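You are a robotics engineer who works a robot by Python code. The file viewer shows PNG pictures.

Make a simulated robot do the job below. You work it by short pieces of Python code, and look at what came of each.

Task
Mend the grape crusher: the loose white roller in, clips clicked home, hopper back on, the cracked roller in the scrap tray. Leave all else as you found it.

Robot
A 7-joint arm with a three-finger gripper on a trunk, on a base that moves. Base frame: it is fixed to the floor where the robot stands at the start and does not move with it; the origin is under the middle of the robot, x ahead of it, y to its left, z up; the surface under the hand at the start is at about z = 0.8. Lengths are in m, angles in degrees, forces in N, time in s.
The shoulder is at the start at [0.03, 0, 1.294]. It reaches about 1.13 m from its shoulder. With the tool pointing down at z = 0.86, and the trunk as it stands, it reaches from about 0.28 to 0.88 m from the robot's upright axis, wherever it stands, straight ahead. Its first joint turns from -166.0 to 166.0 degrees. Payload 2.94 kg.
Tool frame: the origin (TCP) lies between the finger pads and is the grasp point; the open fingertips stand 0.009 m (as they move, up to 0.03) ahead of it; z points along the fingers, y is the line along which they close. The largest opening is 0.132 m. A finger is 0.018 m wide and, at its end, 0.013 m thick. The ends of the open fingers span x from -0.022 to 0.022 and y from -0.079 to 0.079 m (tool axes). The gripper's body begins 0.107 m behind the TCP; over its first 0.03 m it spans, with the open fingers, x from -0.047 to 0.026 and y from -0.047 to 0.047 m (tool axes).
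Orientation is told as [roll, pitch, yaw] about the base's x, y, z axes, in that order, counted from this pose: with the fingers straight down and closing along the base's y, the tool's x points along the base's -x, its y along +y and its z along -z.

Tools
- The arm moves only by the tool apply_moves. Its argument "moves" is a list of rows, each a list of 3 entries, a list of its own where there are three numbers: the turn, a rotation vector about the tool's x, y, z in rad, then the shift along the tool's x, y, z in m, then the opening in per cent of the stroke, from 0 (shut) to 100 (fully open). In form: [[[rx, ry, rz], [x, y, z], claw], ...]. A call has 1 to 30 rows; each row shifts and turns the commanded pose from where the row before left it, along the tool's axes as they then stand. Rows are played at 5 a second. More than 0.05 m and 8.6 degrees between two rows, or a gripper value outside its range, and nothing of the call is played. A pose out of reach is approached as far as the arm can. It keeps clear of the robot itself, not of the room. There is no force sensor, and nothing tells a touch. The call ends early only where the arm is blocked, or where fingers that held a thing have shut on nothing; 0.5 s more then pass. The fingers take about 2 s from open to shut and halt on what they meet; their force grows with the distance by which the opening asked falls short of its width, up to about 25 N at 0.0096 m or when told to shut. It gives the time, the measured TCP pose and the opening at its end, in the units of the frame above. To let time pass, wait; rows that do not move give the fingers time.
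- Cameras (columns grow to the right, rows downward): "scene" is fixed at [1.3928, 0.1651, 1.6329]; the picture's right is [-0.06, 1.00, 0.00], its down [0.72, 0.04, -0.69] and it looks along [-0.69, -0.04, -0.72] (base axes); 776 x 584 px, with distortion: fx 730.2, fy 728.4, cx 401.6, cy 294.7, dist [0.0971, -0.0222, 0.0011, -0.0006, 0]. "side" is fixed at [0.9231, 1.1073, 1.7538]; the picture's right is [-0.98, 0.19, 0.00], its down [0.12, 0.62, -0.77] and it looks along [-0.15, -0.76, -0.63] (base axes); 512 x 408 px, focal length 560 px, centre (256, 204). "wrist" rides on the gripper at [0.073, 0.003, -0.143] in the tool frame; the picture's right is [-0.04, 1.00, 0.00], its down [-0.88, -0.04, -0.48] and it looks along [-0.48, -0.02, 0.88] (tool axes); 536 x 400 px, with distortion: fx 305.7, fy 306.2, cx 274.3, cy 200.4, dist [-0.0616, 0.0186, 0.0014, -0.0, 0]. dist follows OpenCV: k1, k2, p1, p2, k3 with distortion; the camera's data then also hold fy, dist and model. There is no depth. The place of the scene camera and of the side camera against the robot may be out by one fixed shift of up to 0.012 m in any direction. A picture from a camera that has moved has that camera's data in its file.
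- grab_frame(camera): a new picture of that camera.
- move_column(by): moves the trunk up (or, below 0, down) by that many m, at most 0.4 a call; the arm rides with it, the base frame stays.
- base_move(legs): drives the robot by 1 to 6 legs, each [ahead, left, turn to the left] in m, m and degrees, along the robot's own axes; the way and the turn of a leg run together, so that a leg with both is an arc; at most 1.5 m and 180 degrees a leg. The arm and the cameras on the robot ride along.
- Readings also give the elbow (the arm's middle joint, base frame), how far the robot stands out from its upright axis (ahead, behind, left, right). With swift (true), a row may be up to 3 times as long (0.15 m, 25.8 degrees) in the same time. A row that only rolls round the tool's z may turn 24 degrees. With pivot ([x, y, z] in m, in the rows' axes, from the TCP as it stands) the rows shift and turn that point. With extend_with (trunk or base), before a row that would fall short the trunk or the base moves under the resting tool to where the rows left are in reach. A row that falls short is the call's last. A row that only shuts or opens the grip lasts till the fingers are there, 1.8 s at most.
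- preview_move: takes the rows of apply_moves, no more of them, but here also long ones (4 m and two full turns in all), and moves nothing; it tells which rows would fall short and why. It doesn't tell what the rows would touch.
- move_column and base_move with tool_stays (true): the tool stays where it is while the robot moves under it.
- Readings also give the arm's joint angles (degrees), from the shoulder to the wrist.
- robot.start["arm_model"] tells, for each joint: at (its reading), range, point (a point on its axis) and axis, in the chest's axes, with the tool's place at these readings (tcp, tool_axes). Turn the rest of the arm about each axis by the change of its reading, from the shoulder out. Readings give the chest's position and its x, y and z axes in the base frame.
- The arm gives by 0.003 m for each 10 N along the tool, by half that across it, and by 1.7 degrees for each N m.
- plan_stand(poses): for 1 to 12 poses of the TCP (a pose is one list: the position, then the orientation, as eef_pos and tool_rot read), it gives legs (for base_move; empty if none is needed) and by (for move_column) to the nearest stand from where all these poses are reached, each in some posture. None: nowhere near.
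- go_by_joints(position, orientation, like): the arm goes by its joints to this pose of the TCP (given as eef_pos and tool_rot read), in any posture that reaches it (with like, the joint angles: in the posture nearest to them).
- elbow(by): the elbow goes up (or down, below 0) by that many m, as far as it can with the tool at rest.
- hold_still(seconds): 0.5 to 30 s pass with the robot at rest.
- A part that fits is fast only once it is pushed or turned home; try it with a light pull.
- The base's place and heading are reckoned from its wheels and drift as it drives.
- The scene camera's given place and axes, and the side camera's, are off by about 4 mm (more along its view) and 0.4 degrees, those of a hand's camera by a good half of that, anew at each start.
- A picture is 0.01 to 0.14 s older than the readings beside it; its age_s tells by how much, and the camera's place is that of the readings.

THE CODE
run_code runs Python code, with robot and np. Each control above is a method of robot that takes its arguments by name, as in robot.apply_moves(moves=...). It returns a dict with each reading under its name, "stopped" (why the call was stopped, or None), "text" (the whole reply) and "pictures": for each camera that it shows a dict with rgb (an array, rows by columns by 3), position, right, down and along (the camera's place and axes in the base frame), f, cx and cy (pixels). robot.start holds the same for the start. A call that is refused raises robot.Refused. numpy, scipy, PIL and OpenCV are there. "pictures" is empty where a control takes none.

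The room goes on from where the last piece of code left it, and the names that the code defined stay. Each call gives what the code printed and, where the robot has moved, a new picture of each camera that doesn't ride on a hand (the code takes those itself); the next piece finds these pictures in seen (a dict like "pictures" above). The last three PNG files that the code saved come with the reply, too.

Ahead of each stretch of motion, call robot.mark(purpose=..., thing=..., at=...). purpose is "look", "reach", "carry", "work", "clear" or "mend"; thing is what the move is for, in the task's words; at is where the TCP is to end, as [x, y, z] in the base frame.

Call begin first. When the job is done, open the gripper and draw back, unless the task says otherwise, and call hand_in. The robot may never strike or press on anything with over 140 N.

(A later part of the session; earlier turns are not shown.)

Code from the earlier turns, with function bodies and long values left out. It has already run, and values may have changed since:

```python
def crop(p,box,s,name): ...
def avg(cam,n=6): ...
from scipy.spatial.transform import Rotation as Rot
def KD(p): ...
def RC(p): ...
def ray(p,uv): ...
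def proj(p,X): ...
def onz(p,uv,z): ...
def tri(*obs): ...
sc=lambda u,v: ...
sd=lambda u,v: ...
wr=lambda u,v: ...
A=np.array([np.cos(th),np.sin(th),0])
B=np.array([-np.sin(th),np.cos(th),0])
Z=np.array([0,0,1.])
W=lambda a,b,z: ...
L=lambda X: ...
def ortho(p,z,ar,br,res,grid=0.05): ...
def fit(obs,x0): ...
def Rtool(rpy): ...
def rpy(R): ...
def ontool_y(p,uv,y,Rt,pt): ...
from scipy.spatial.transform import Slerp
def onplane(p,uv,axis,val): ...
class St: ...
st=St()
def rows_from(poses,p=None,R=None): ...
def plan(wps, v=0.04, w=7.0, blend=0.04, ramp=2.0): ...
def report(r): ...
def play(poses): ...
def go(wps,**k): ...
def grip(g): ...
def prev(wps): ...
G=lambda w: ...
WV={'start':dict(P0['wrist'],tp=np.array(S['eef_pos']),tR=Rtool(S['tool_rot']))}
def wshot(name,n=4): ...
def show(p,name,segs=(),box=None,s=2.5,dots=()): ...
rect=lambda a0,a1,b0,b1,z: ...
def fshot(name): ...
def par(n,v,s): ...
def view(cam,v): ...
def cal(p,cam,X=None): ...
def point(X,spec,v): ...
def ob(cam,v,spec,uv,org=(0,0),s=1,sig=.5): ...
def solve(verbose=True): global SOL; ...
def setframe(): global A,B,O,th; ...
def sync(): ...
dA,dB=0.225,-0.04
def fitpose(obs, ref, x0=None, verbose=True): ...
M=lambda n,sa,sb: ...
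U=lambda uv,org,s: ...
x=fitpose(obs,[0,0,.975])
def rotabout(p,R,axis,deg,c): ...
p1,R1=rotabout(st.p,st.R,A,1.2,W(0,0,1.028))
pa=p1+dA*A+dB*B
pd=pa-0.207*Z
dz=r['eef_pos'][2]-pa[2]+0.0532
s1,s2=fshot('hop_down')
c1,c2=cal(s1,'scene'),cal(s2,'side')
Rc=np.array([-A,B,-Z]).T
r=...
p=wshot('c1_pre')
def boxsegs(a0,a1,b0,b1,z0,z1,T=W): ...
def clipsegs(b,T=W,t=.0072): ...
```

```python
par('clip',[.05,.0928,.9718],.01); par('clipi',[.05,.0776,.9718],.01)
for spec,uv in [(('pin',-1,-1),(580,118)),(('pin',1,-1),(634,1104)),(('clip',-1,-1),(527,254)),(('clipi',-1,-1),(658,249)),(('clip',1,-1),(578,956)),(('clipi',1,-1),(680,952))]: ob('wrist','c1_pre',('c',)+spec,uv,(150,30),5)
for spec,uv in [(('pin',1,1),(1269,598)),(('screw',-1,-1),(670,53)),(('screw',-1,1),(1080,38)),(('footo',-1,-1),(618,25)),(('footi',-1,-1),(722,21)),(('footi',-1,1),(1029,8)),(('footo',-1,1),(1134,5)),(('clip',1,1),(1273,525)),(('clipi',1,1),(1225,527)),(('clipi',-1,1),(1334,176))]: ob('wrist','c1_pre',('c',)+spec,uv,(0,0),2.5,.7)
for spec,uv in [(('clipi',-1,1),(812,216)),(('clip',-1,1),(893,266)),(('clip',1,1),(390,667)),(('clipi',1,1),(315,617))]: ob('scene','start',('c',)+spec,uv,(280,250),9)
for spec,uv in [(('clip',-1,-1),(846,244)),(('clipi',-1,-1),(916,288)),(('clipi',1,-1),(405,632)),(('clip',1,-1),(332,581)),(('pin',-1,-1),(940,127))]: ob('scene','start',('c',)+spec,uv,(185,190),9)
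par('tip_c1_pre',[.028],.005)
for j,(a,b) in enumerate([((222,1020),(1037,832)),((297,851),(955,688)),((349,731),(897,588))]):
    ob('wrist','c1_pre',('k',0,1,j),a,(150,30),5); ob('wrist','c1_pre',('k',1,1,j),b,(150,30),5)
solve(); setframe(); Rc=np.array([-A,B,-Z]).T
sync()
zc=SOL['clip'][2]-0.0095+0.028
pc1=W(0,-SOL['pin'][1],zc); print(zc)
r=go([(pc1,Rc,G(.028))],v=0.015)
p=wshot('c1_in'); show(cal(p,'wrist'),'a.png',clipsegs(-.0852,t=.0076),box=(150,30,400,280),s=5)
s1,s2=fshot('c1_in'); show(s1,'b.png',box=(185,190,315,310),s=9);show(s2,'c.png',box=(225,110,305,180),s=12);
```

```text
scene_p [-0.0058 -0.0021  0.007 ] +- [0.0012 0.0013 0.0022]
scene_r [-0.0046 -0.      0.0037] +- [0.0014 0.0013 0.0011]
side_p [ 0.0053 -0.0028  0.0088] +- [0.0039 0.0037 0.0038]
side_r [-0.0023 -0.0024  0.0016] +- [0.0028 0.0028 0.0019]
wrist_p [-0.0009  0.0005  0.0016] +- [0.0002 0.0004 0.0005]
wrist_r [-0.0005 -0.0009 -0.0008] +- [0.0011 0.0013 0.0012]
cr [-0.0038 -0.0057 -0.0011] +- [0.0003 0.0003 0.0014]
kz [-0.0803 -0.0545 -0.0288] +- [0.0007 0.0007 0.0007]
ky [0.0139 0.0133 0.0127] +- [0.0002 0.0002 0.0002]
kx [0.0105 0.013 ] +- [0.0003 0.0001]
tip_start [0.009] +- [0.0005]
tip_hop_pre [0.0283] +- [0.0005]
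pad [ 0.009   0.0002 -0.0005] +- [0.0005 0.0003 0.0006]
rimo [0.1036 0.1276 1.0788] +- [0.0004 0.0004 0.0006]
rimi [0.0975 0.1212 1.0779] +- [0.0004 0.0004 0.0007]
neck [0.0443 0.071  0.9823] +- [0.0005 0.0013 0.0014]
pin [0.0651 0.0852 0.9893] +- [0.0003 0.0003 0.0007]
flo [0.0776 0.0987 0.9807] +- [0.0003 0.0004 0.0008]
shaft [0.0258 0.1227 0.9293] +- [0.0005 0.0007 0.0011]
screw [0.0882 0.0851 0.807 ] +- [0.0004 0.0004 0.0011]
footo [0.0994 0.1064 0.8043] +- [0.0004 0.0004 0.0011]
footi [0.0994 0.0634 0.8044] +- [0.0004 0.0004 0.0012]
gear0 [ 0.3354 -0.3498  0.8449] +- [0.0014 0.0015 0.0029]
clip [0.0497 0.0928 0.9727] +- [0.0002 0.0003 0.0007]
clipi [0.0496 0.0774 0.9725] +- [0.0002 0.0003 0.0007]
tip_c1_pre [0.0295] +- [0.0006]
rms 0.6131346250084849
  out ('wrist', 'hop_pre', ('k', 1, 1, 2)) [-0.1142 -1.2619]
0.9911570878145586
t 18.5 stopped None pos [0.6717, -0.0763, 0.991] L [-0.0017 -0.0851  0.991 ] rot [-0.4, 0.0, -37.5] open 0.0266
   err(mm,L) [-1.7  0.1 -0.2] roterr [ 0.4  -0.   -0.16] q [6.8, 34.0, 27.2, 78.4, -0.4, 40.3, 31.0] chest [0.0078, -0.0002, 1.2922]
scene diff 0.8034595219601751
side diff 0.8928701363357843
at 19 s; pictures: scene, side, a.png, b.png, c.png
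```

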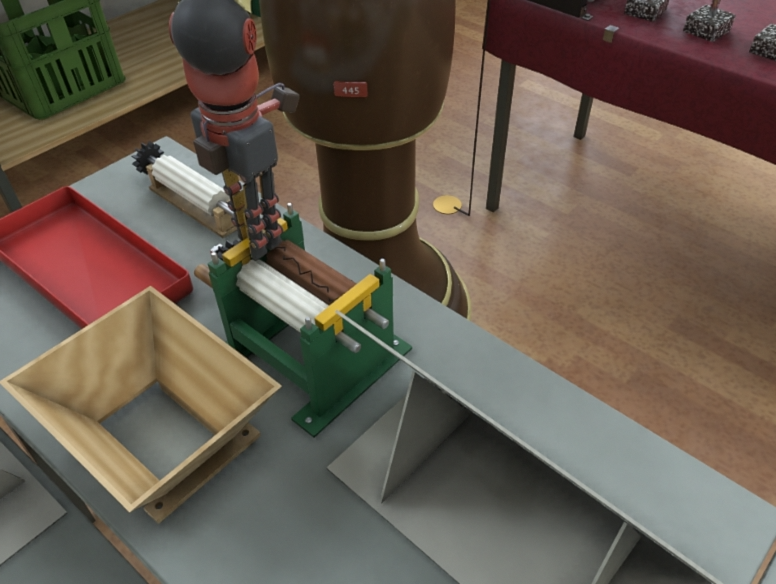

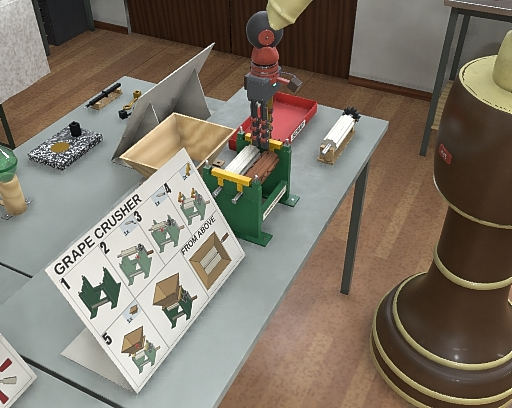

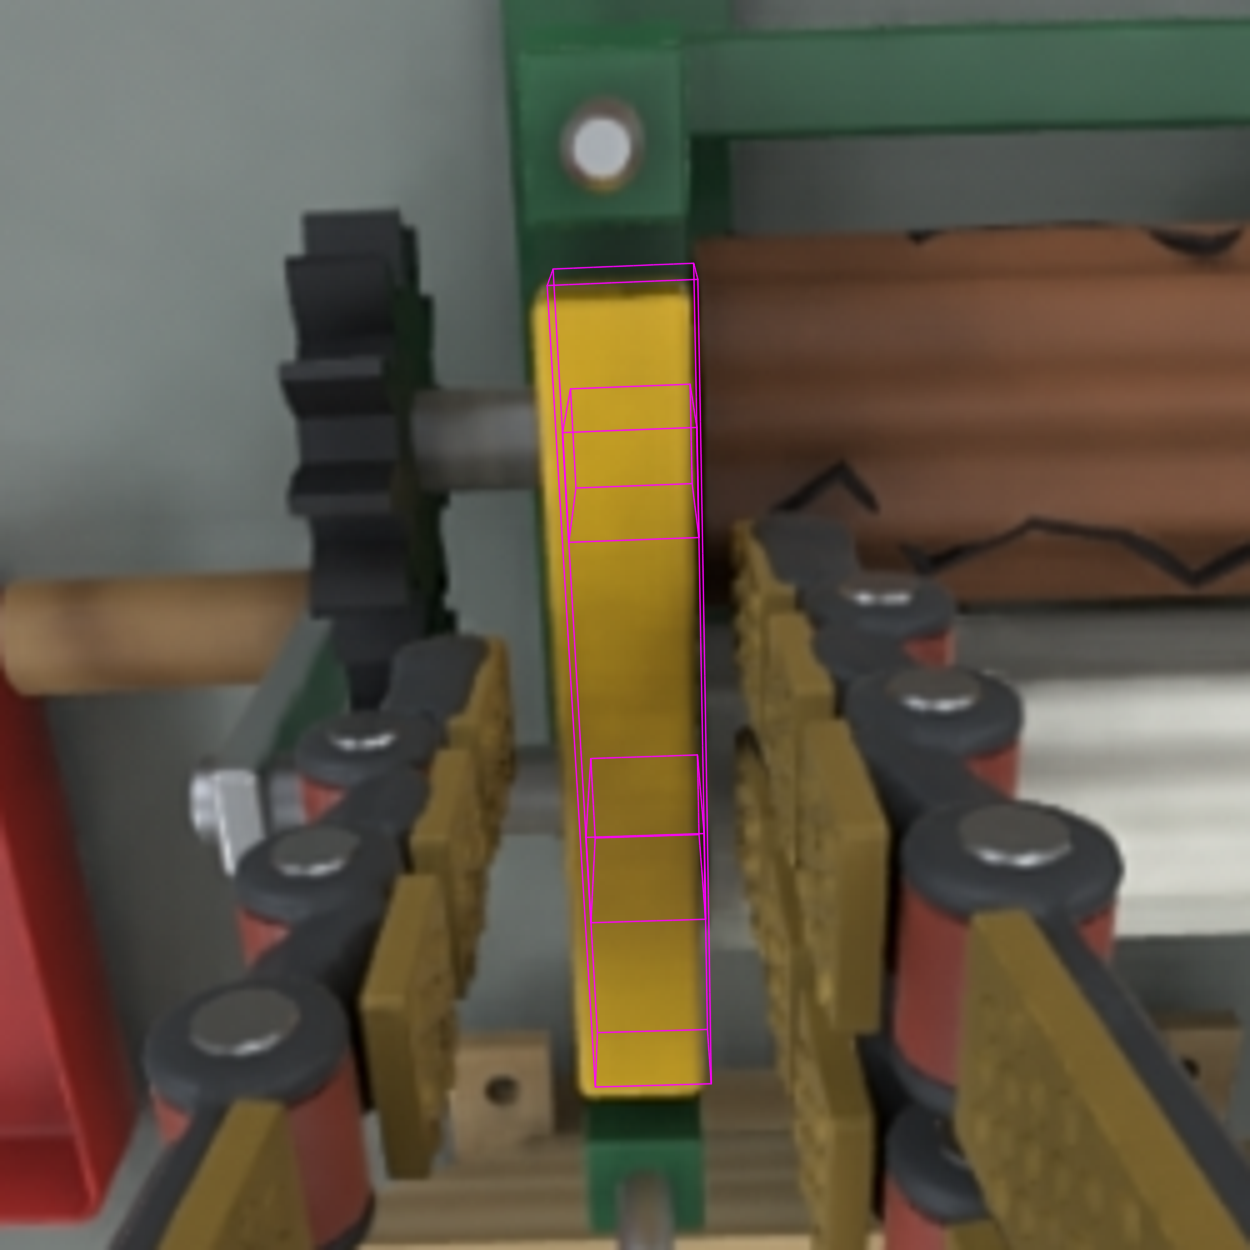

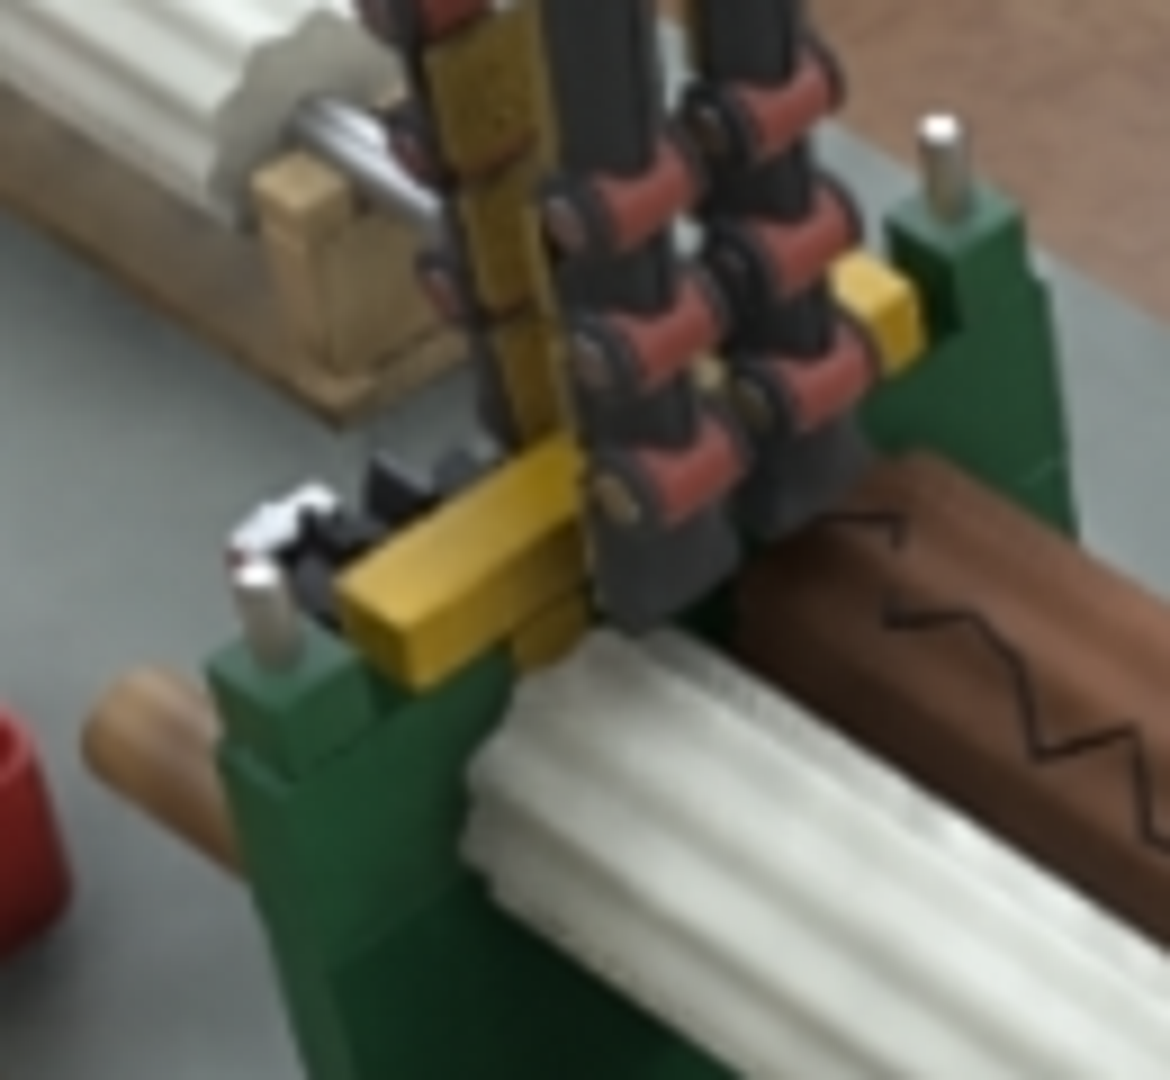

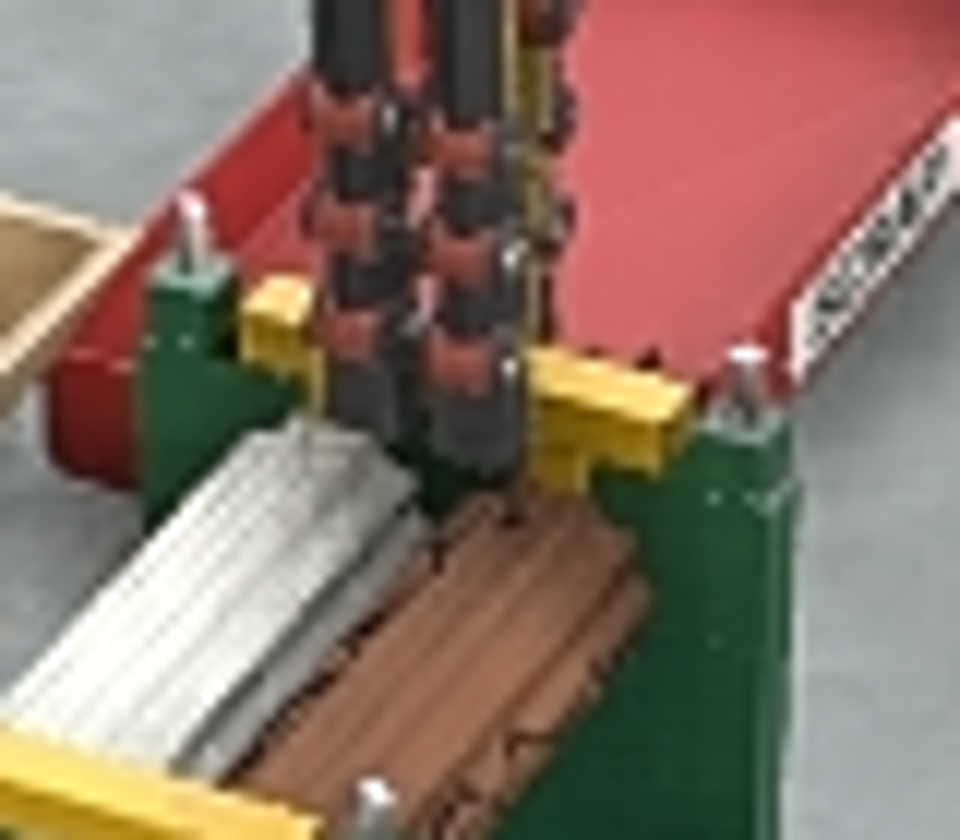

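```python
r=grip(0)
p=wshot('c1_grip'); show(p,'a.png',box=(150,30,400,280),s=5)
robot.mark(purpose='work',thing='gear-side clip',at=(pc1+0.045*Z).tolist())
r=go([(pc1+0.045*Z,Rc,0)],v=0.008)
p=wshot('c1_up'); show(p,'b.png',box=(150,30,400,280),s=5)
s1,s2=fshot('c1_up'); show(s1,'c.png',box=(185,170,315,290),s=9);
```

```text
t 20.0 stopped None pos [0.6721, -0.0754, 0.9897] L [-0.0019 -0.0842  0.9897] rot [-0.4, 0.0, -37.5] open 0.0158
   err(mm,L) [-1.9  1.1 -1.5] roterr [ 0.4  -0.   -0.16] q [6.8, 34.0, 27.2, 78.4, -0.4, 40.2, 31.1] chest [0.0081, 0.0005, 1.2932]
t 22.0 stopped None pos [0.6719, -0.0764, 1.0358] L [-0.0015 -0.0851  1.0358] rot [-0.4, 0.0, -37.5] open 0.0158
   err(mm,L) [-1.5  0.2 -0.4] roterr [ 0.4  -0.   -0.16] q [6.7, 30.5, 25.8, 79.5, -0.4, 44.1, 31.1] chest [0.0084, 0.0009, 1.2927]
scene diff 0.8011028632961447
side diff 0.8963902292687909
at 22 s; pictures: scene, side, a.png, b.png, c.png
```

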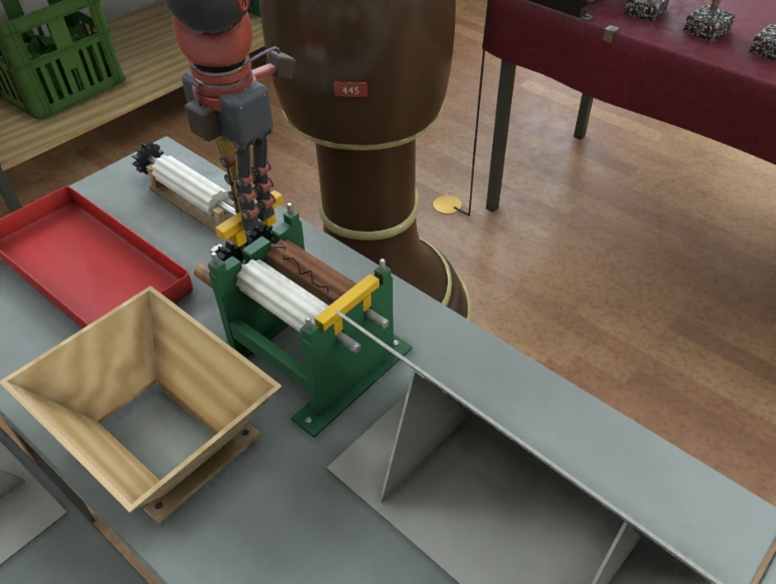

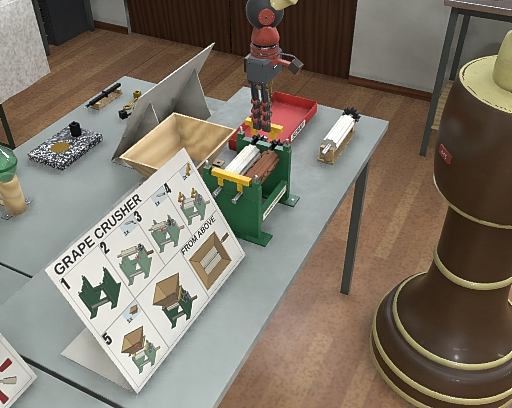

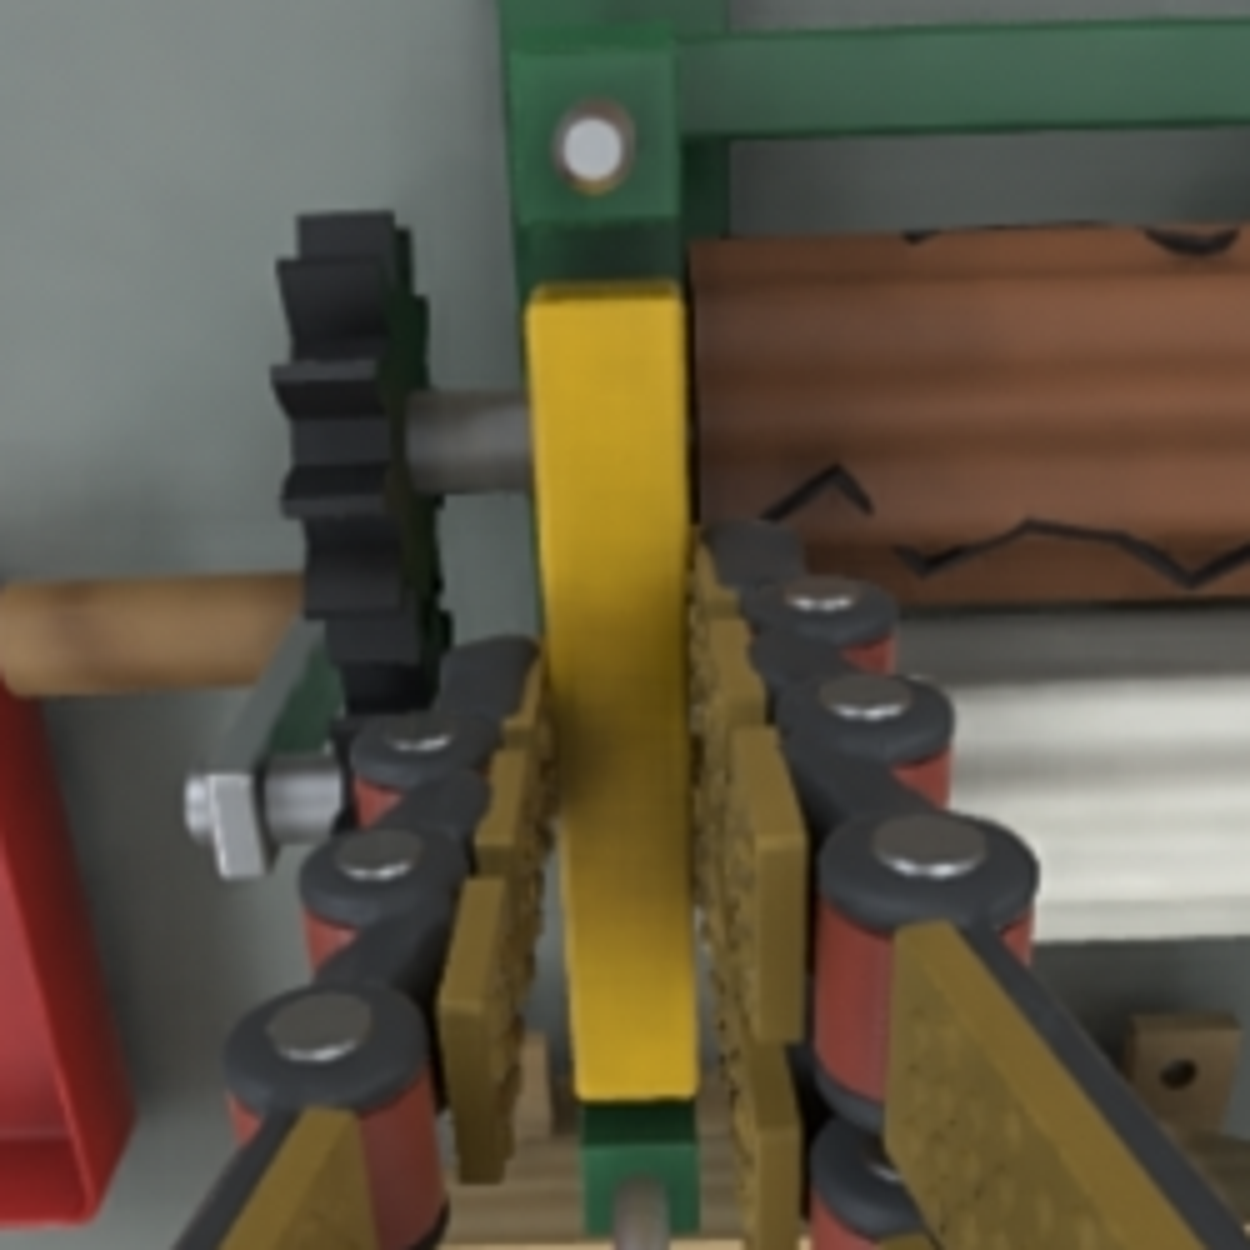

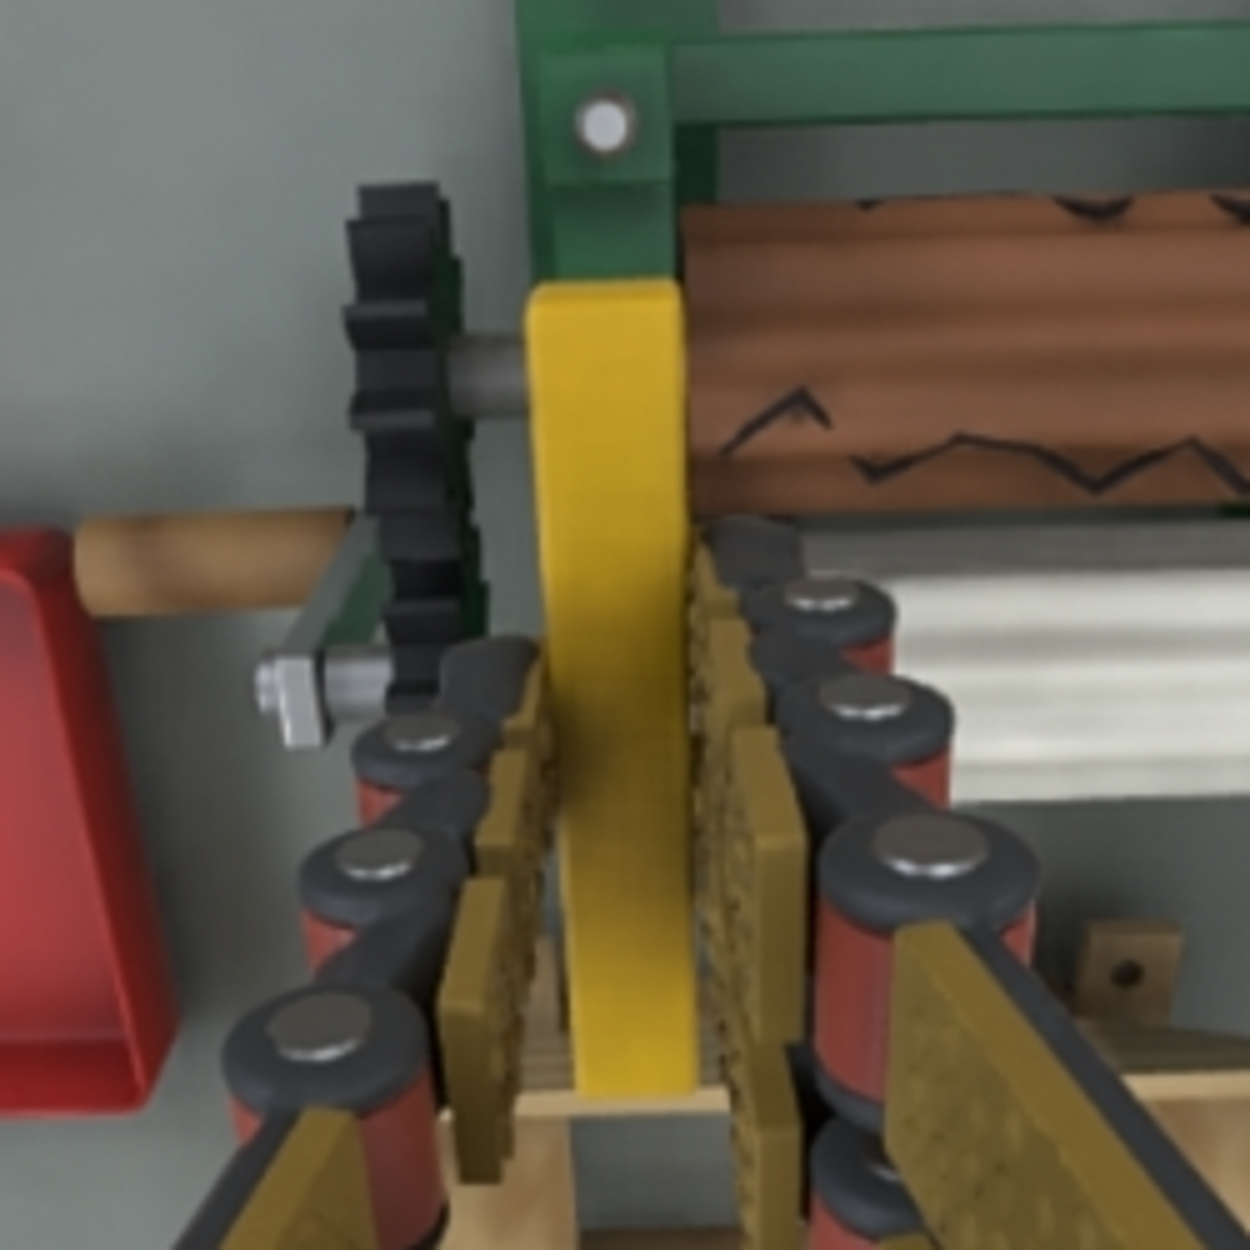

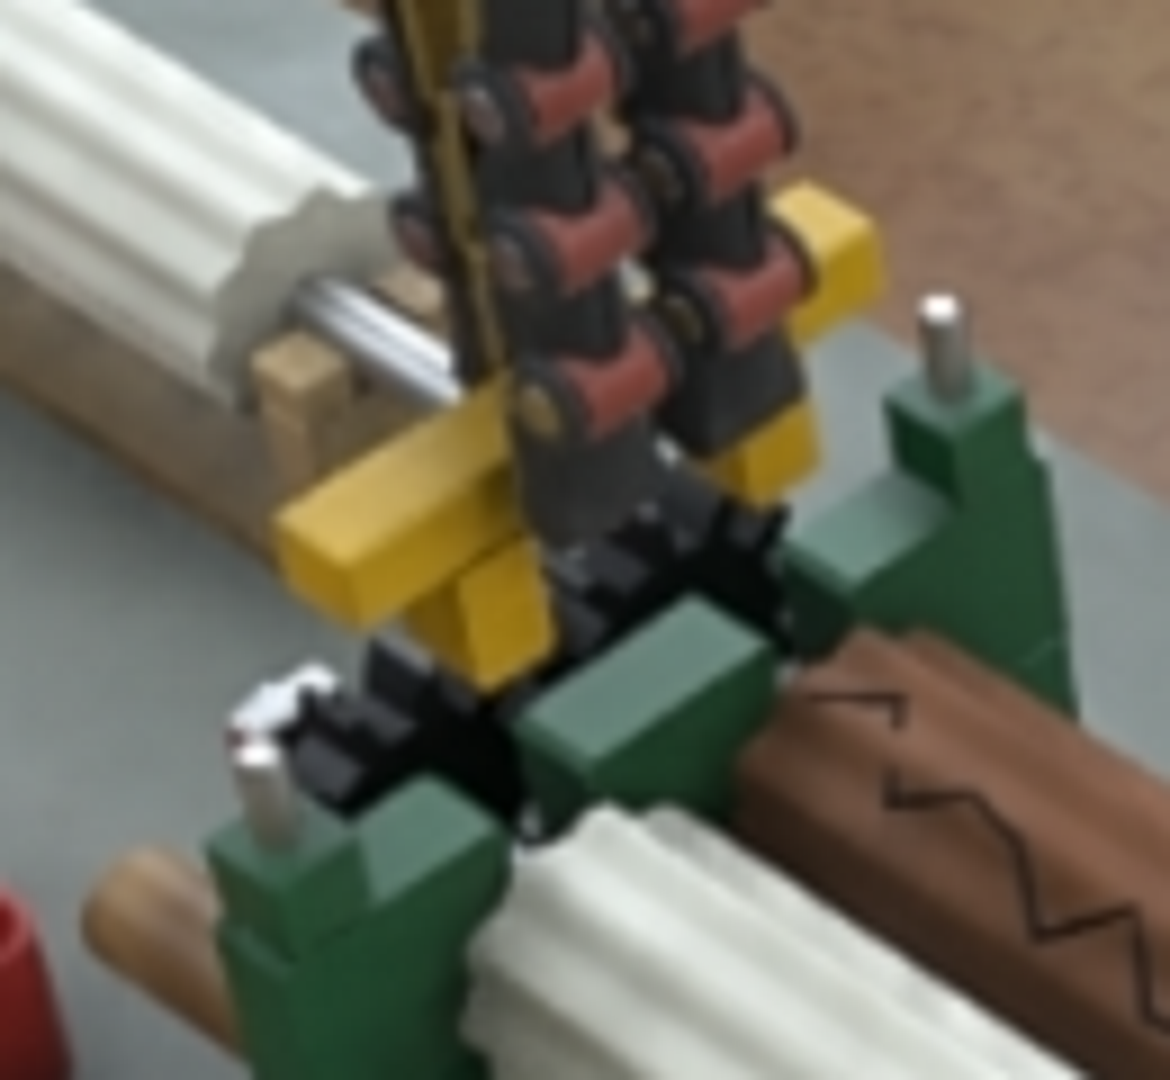

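```python
print('shaft end',L(onz(cal(WV['c1_pre'],'wrist'),(190/2.5,48/2.5),.845)),'cradle',L(onz(cal(WV['c1_pre'],'wrist'),(205/2.5,120/2.5),.805)))
pk1=W(-0.11,-0.19,0.855)
robot.mark(purpose='carry',thing='gear-side clip',at=pk1.tolist())
r=go([(W(-0.11,-0.19,1.04),Rc,0),(pk1+0.012*Z,Rc,0)],v=0.04,blend=0.07,ramp=2) if False else None
ps=plan([(W(-0.11,-0.19,1.04),Rc,0),(pk1+0.006*Z,Rc,0)],v=0.04,blend=0.07,ramp=2)+[(pk1+0.002*Z,Rc,0),(pk1,Rc,0)]
r=play(ps)
p=wshot('c1_down'); show(p,'a.png')
s1,s2=fshot('c1_down'); show(s2,'c.png',box=(270,130,350,210),s=10);
```

```text
shaft end [-0.1002 -0.2639  0.845 ] cradle [-0.0761 -0.2891  0.805 ]
t 25.2 stopped None pos [0.5222, -0.0931, 0.8541] L [-0.1098 -0.1898  0.8541] rot [-0.4, 0.0, -37.5] open 0.0158
   err(mm,L) [ 0.2  0.2 -0.9] roterr [ 0.4  -0.   -0.16] q [10.8, 31.9, 40.3, 92.0, -1.0, 15.7, 27.7] chest [0.0064, 0.0, 1.2936]
scene diff 0.8037883067363367
side diff 0.8910191355187909
at 25 s; pictures: scene, side, a.png, c.png
```

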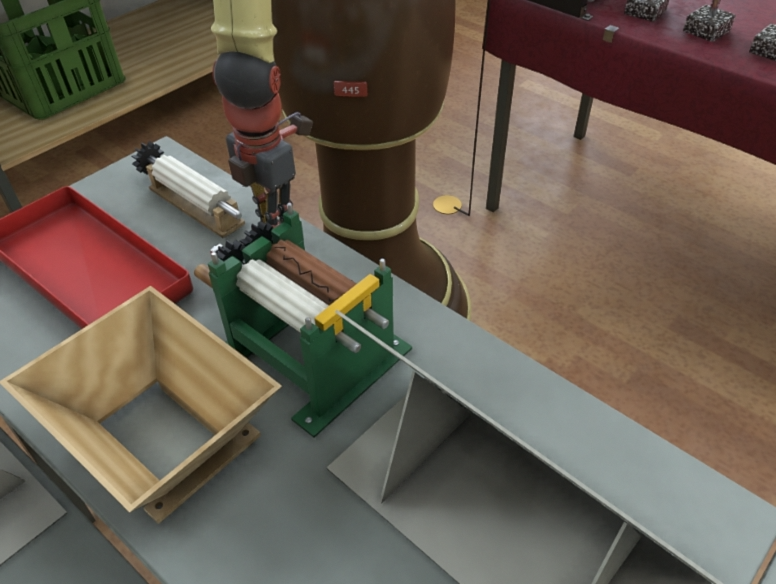

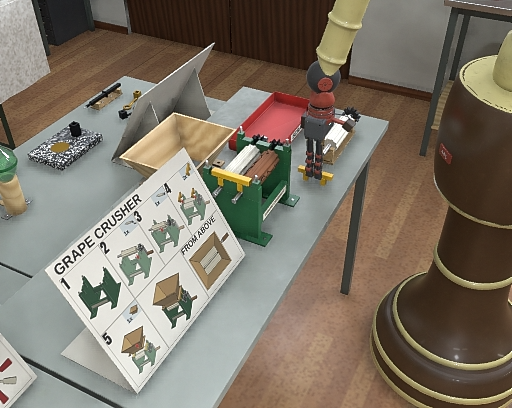

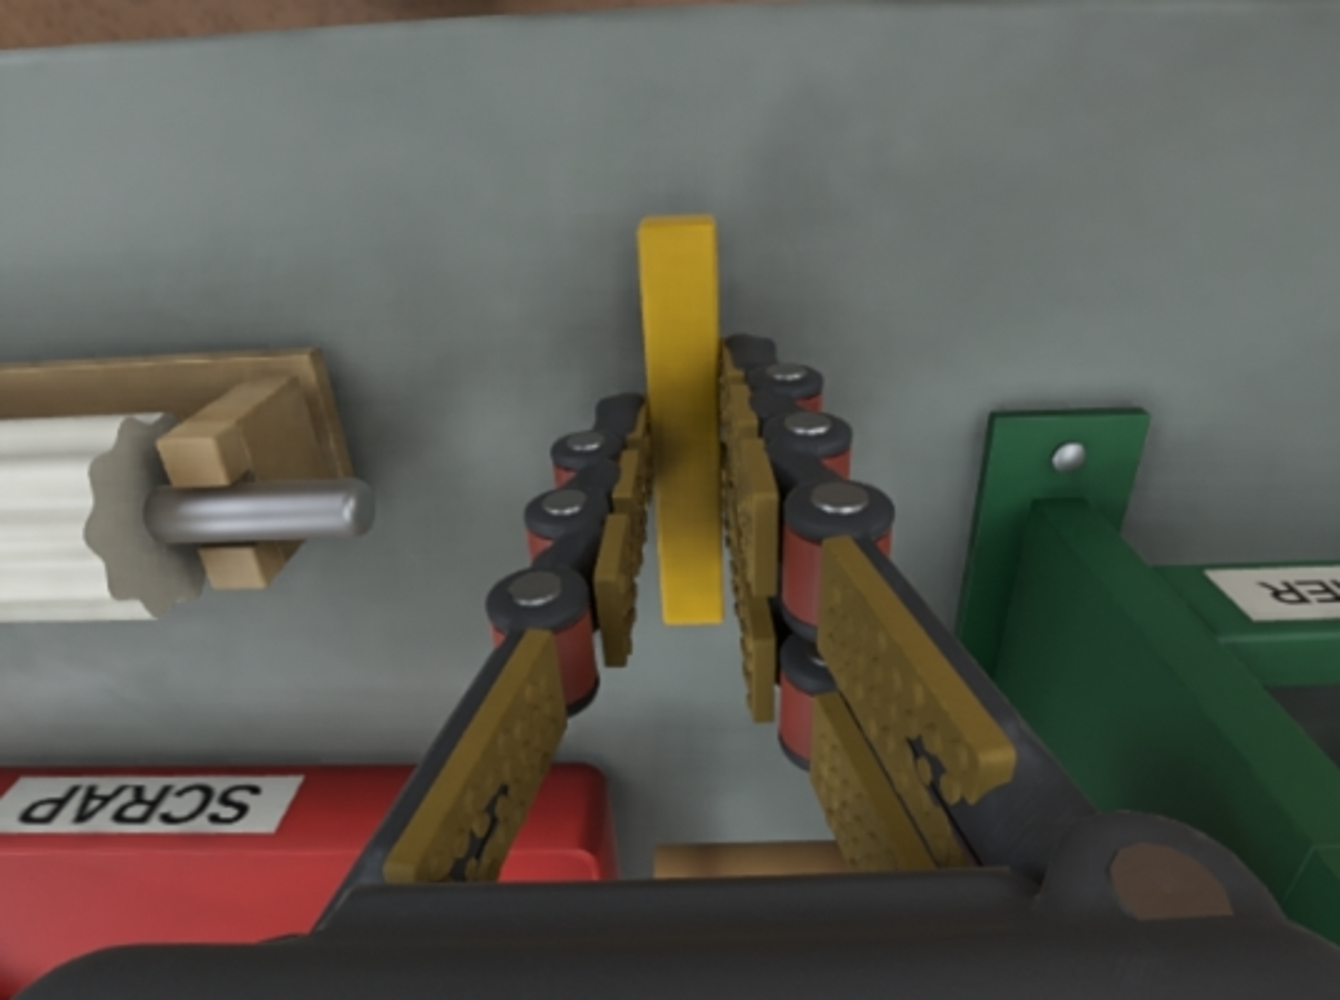

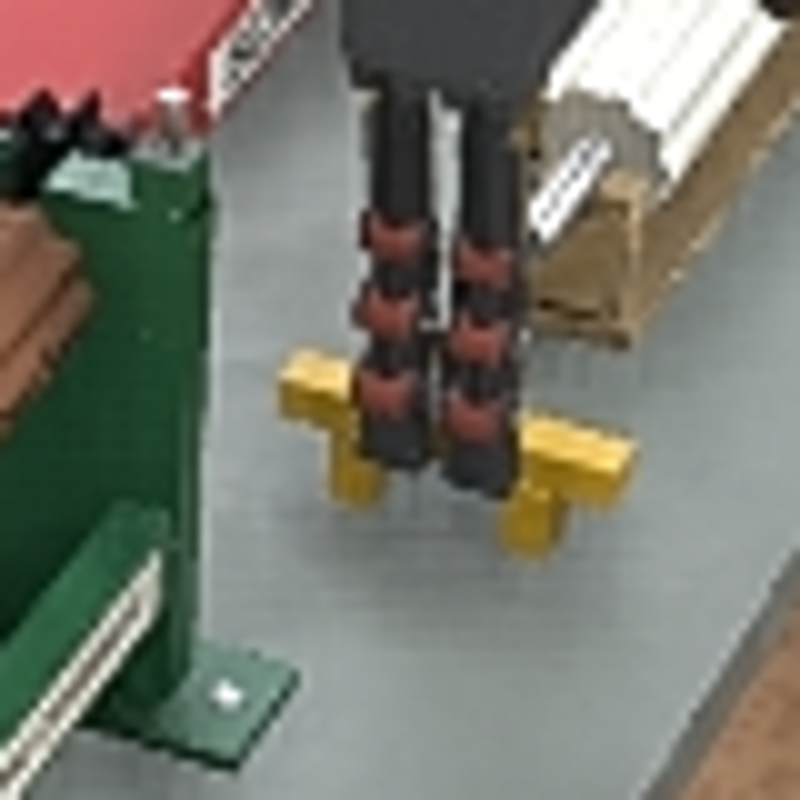

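```python
robot.mark(purpose='clear',thing='gear-side clip',at=W(-0.11,-0.19,1.0).tolist())
r=grip(G(.03))
p=wshot('c1_rel'); show(p,'a.png',box=(150,30,400,280),s=3)
pc2=W(0.001,SOL['pin'][1],zc)
robot.mark(purpose='reach',thing='second clip',at=pc2.tolist())
r=go([(W(-0.11,-0.19,1.06),Rc,G(.03)),(W(0.001,0.0852,1.06),Rc,G(.03)),(W(0.001,0.0852,1.02),Rc,G(.03))],v=0.045,blend=0.07)
p=wshot('c2_pre')
def clipsegs(b,T=W,t=.0079): return boxsegs(-.05,.05,b-t,b+t,.9606,.9726,T)+boxsegs(-.0323,-.0195,b-t,b+t,.9365,.9606,T)+boxsegs(.0195,.0323,b-t,b+t,.9365,.9606,T)
show(cal(p,'wrist'),'b.png',clipsegs(.0852)); s1,s2=fshot('c2_pre');show(s1,'c.png',box=(185,190,315,310),s=9);
```

```text
t 26.5 stopped None pos [0.5218, -0.0931, 0.8537] L [-0.1101 -0.19    0.8537] rot [-0.2, -0.1, -37.4] open 0.0301
   err(mm,L) [-0.1 -0.  -1.3] roterr [ 0.2  -0.1  -0.26] q [10.8, 31.8, 40.4, 92.0, -0.9, 15.4, 27.6] chest [0.0063, 0.0, 1.2936]
t 30.5 stopped None pos [0.7783, 0.0578, 1.019] L [0.0008 0.0862 1.019 ] rot [-0.2, -0.1, -37.4] open 0.0301
   err(mm,L) [-0.2  1.  -1. ] roterr [ 0.2  -0.1  -0.26] q [-4.4, 46.9, 18.4, 60.7, -0.3, 53.8, 42.2] chest [0.0078, 0.0027, 1.2937]
scene diff 0.8021943993315445
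side diff 0.8934860728145425
at 30 s; pictures: scene, side, a.png, b.png, c.png
```

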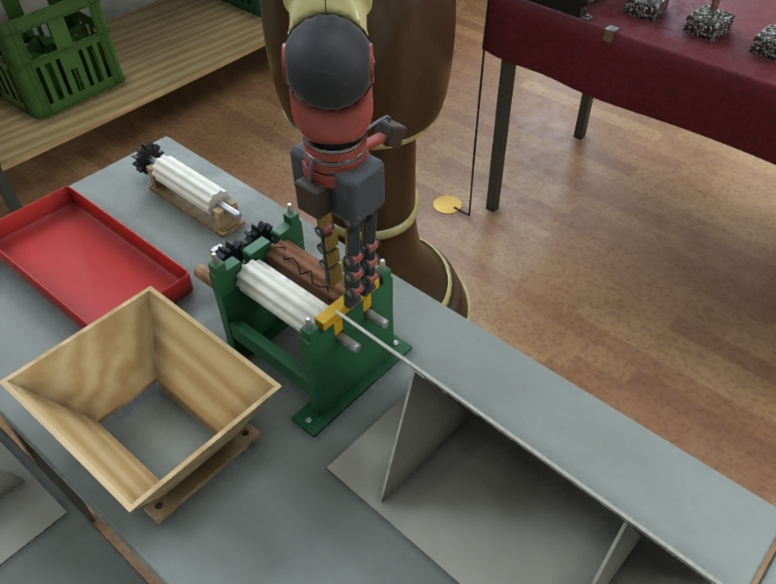

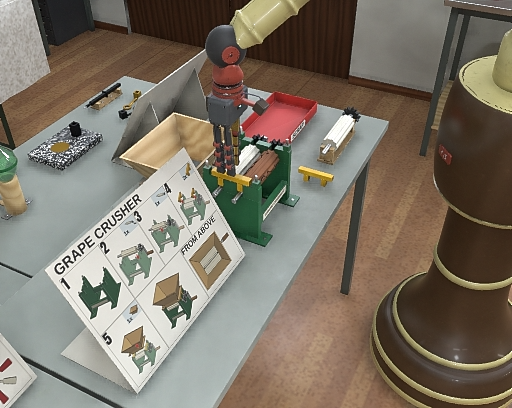

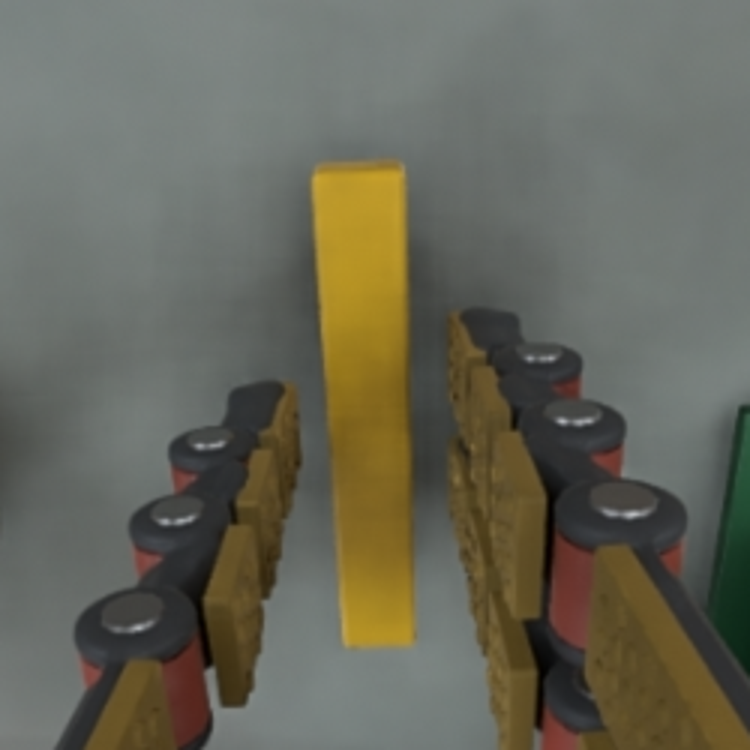

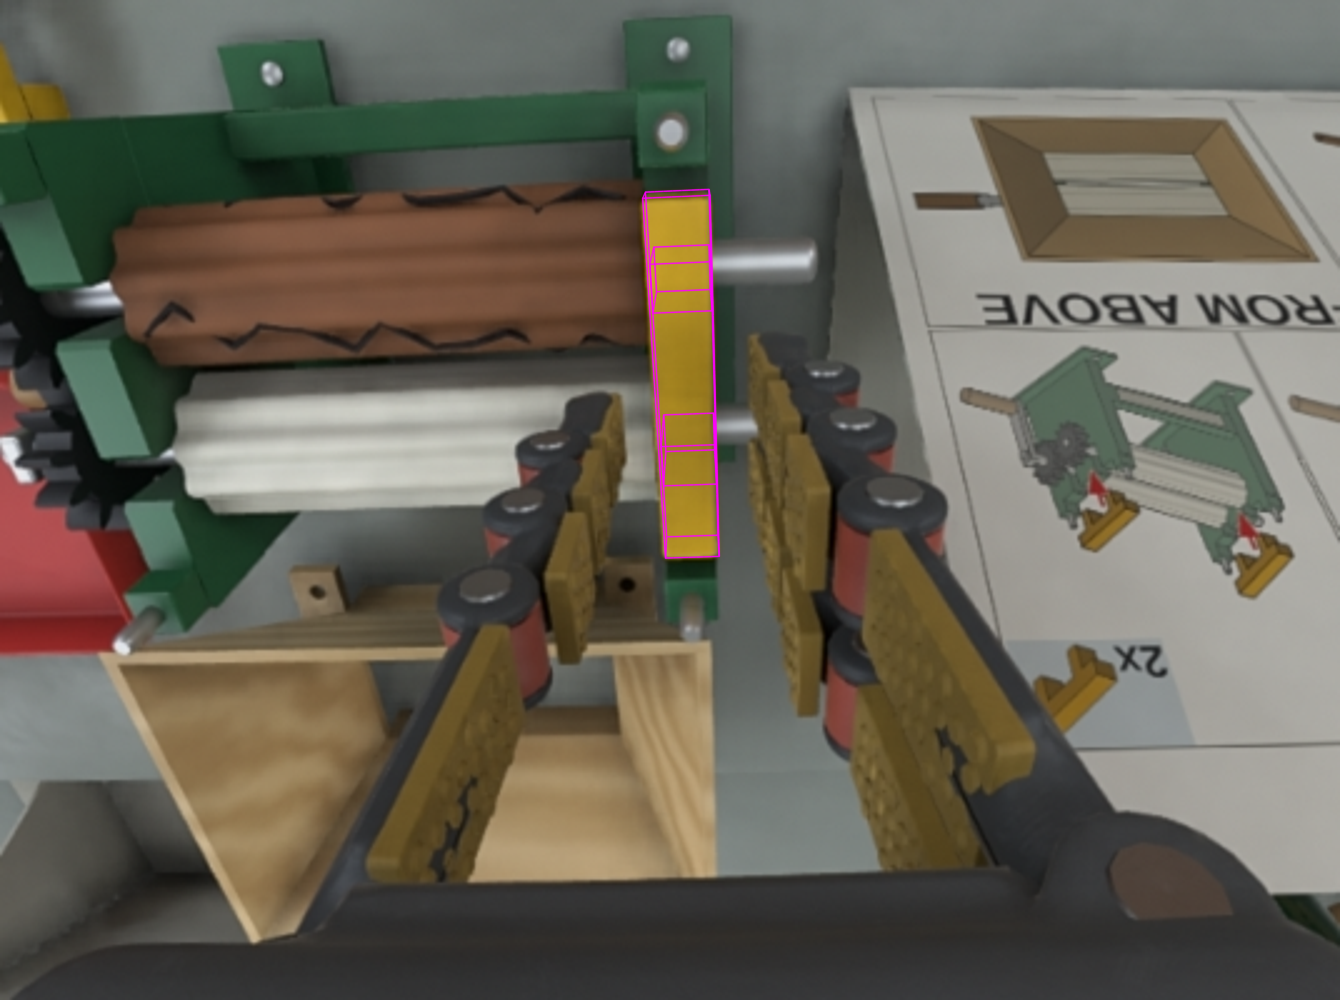

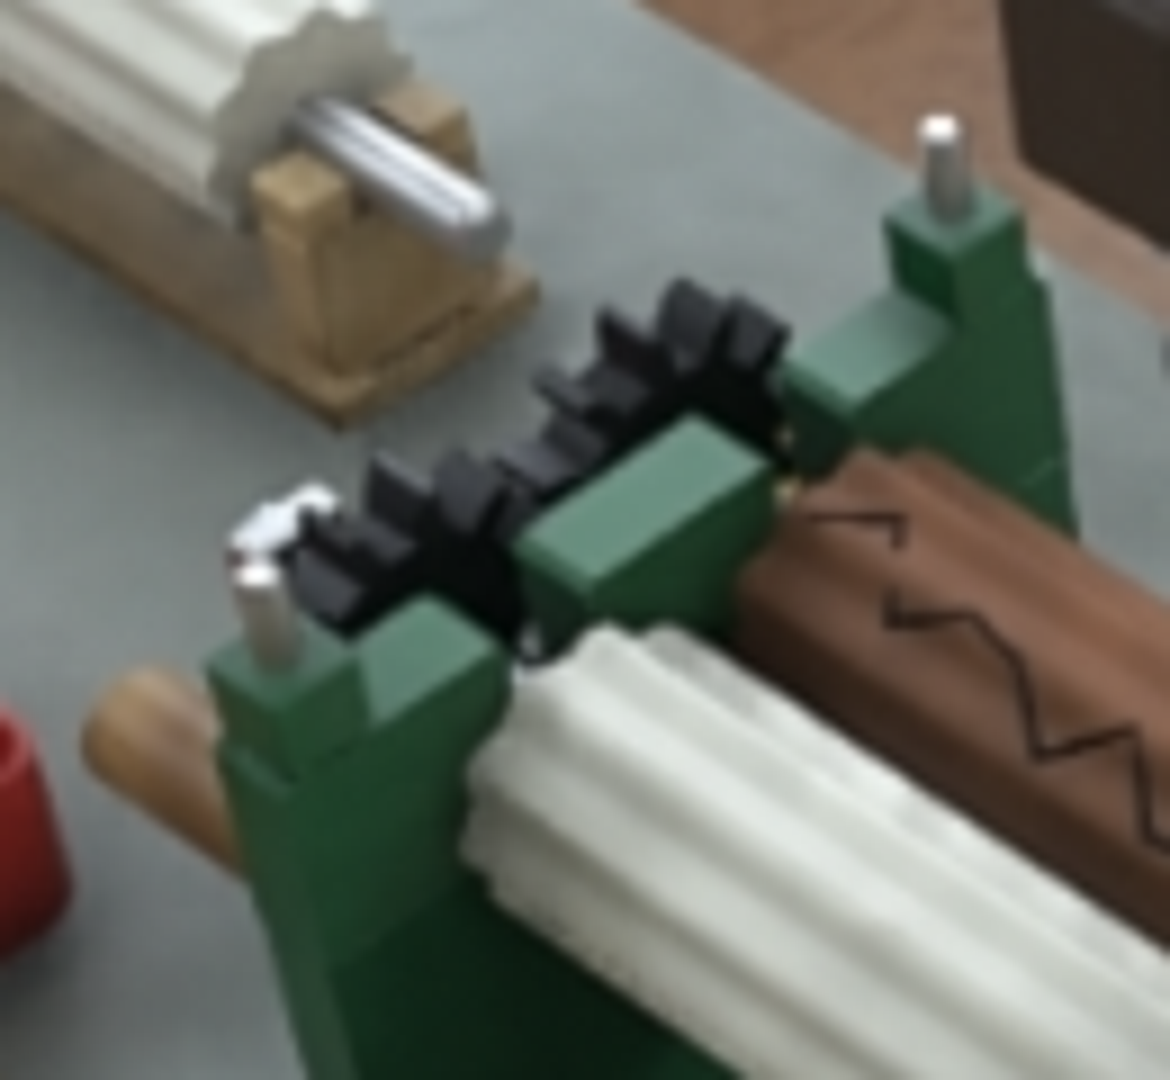

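```python
pc2=W(0.0003,0.0840,zc+0.0005)
r=go([(pc2,Rc,G(.026))],v=0.015)
p=wshot('c2_in')
r=grip(0)
p=wshot('c2_grip'); show(p,'a.png',box=(150,30,400,280),s=4)
robot.mark(purpose='work',thing='second clip',at=(pc2+0.045*Z).tolist())
r=go([(pc2+0.045*Z,Rc,0)],v=0.009)
p=wshot('c2_up'); show(p,'b.png',box=(150,30,400,280),s=4)
s1,s2=fshot('c2_up')
```

```text
t 31.7 stopped None pos [0.776, 0.0573, 0.9911] L [-0.0007  0.0844  0.9911] rot [-0.3, -0.2, -37.5] open 0.0271
   err(mm,L) [-1.   0.4 -0.6] roterr [ 0.3  -0.2  -0.16] q [-4.4, 48.6, 19.3, 60.4, -0.4, 51.6, 42.2] chest [0.0079, 0.0027, 1.2937]
t 32.7 stopped None pos [0.7776, 0.0578, 0.99] L [0.0002 0.0858 0.99  ] rot [-0.3, -0.2, -37.5] open 0.0159
   err(mm,L) [-0.1  1.8 -1.7] roterr [ 0.3  -0.2  -0.16] q [-4.4, 48.6, 19.3, 60.3, -0.4, 51.5, 42.2] chest [0.0088, 0.0037, 1.2934]
t 34.5 stopped None pos [0.7755, 0.0569, 1.0361] L [-0.0009  0.0838  1.0361] rot [-0.4, -0.2, -37.5] open 0.0159
   err(mm,L) [-1.2 -0.2 -0.6] roterr [ 0.4  -0.2  -0.16] q [-4.4, 45.5, 18.2, 61.3, -0.5, 54.9, 42.2] chest [0.0093, 0.003, 1.2943]
scene diff 0.8023804900437791
side diff 0.8940270118464052
at 34 s; pictures: scene, side, a.png, b.png
```

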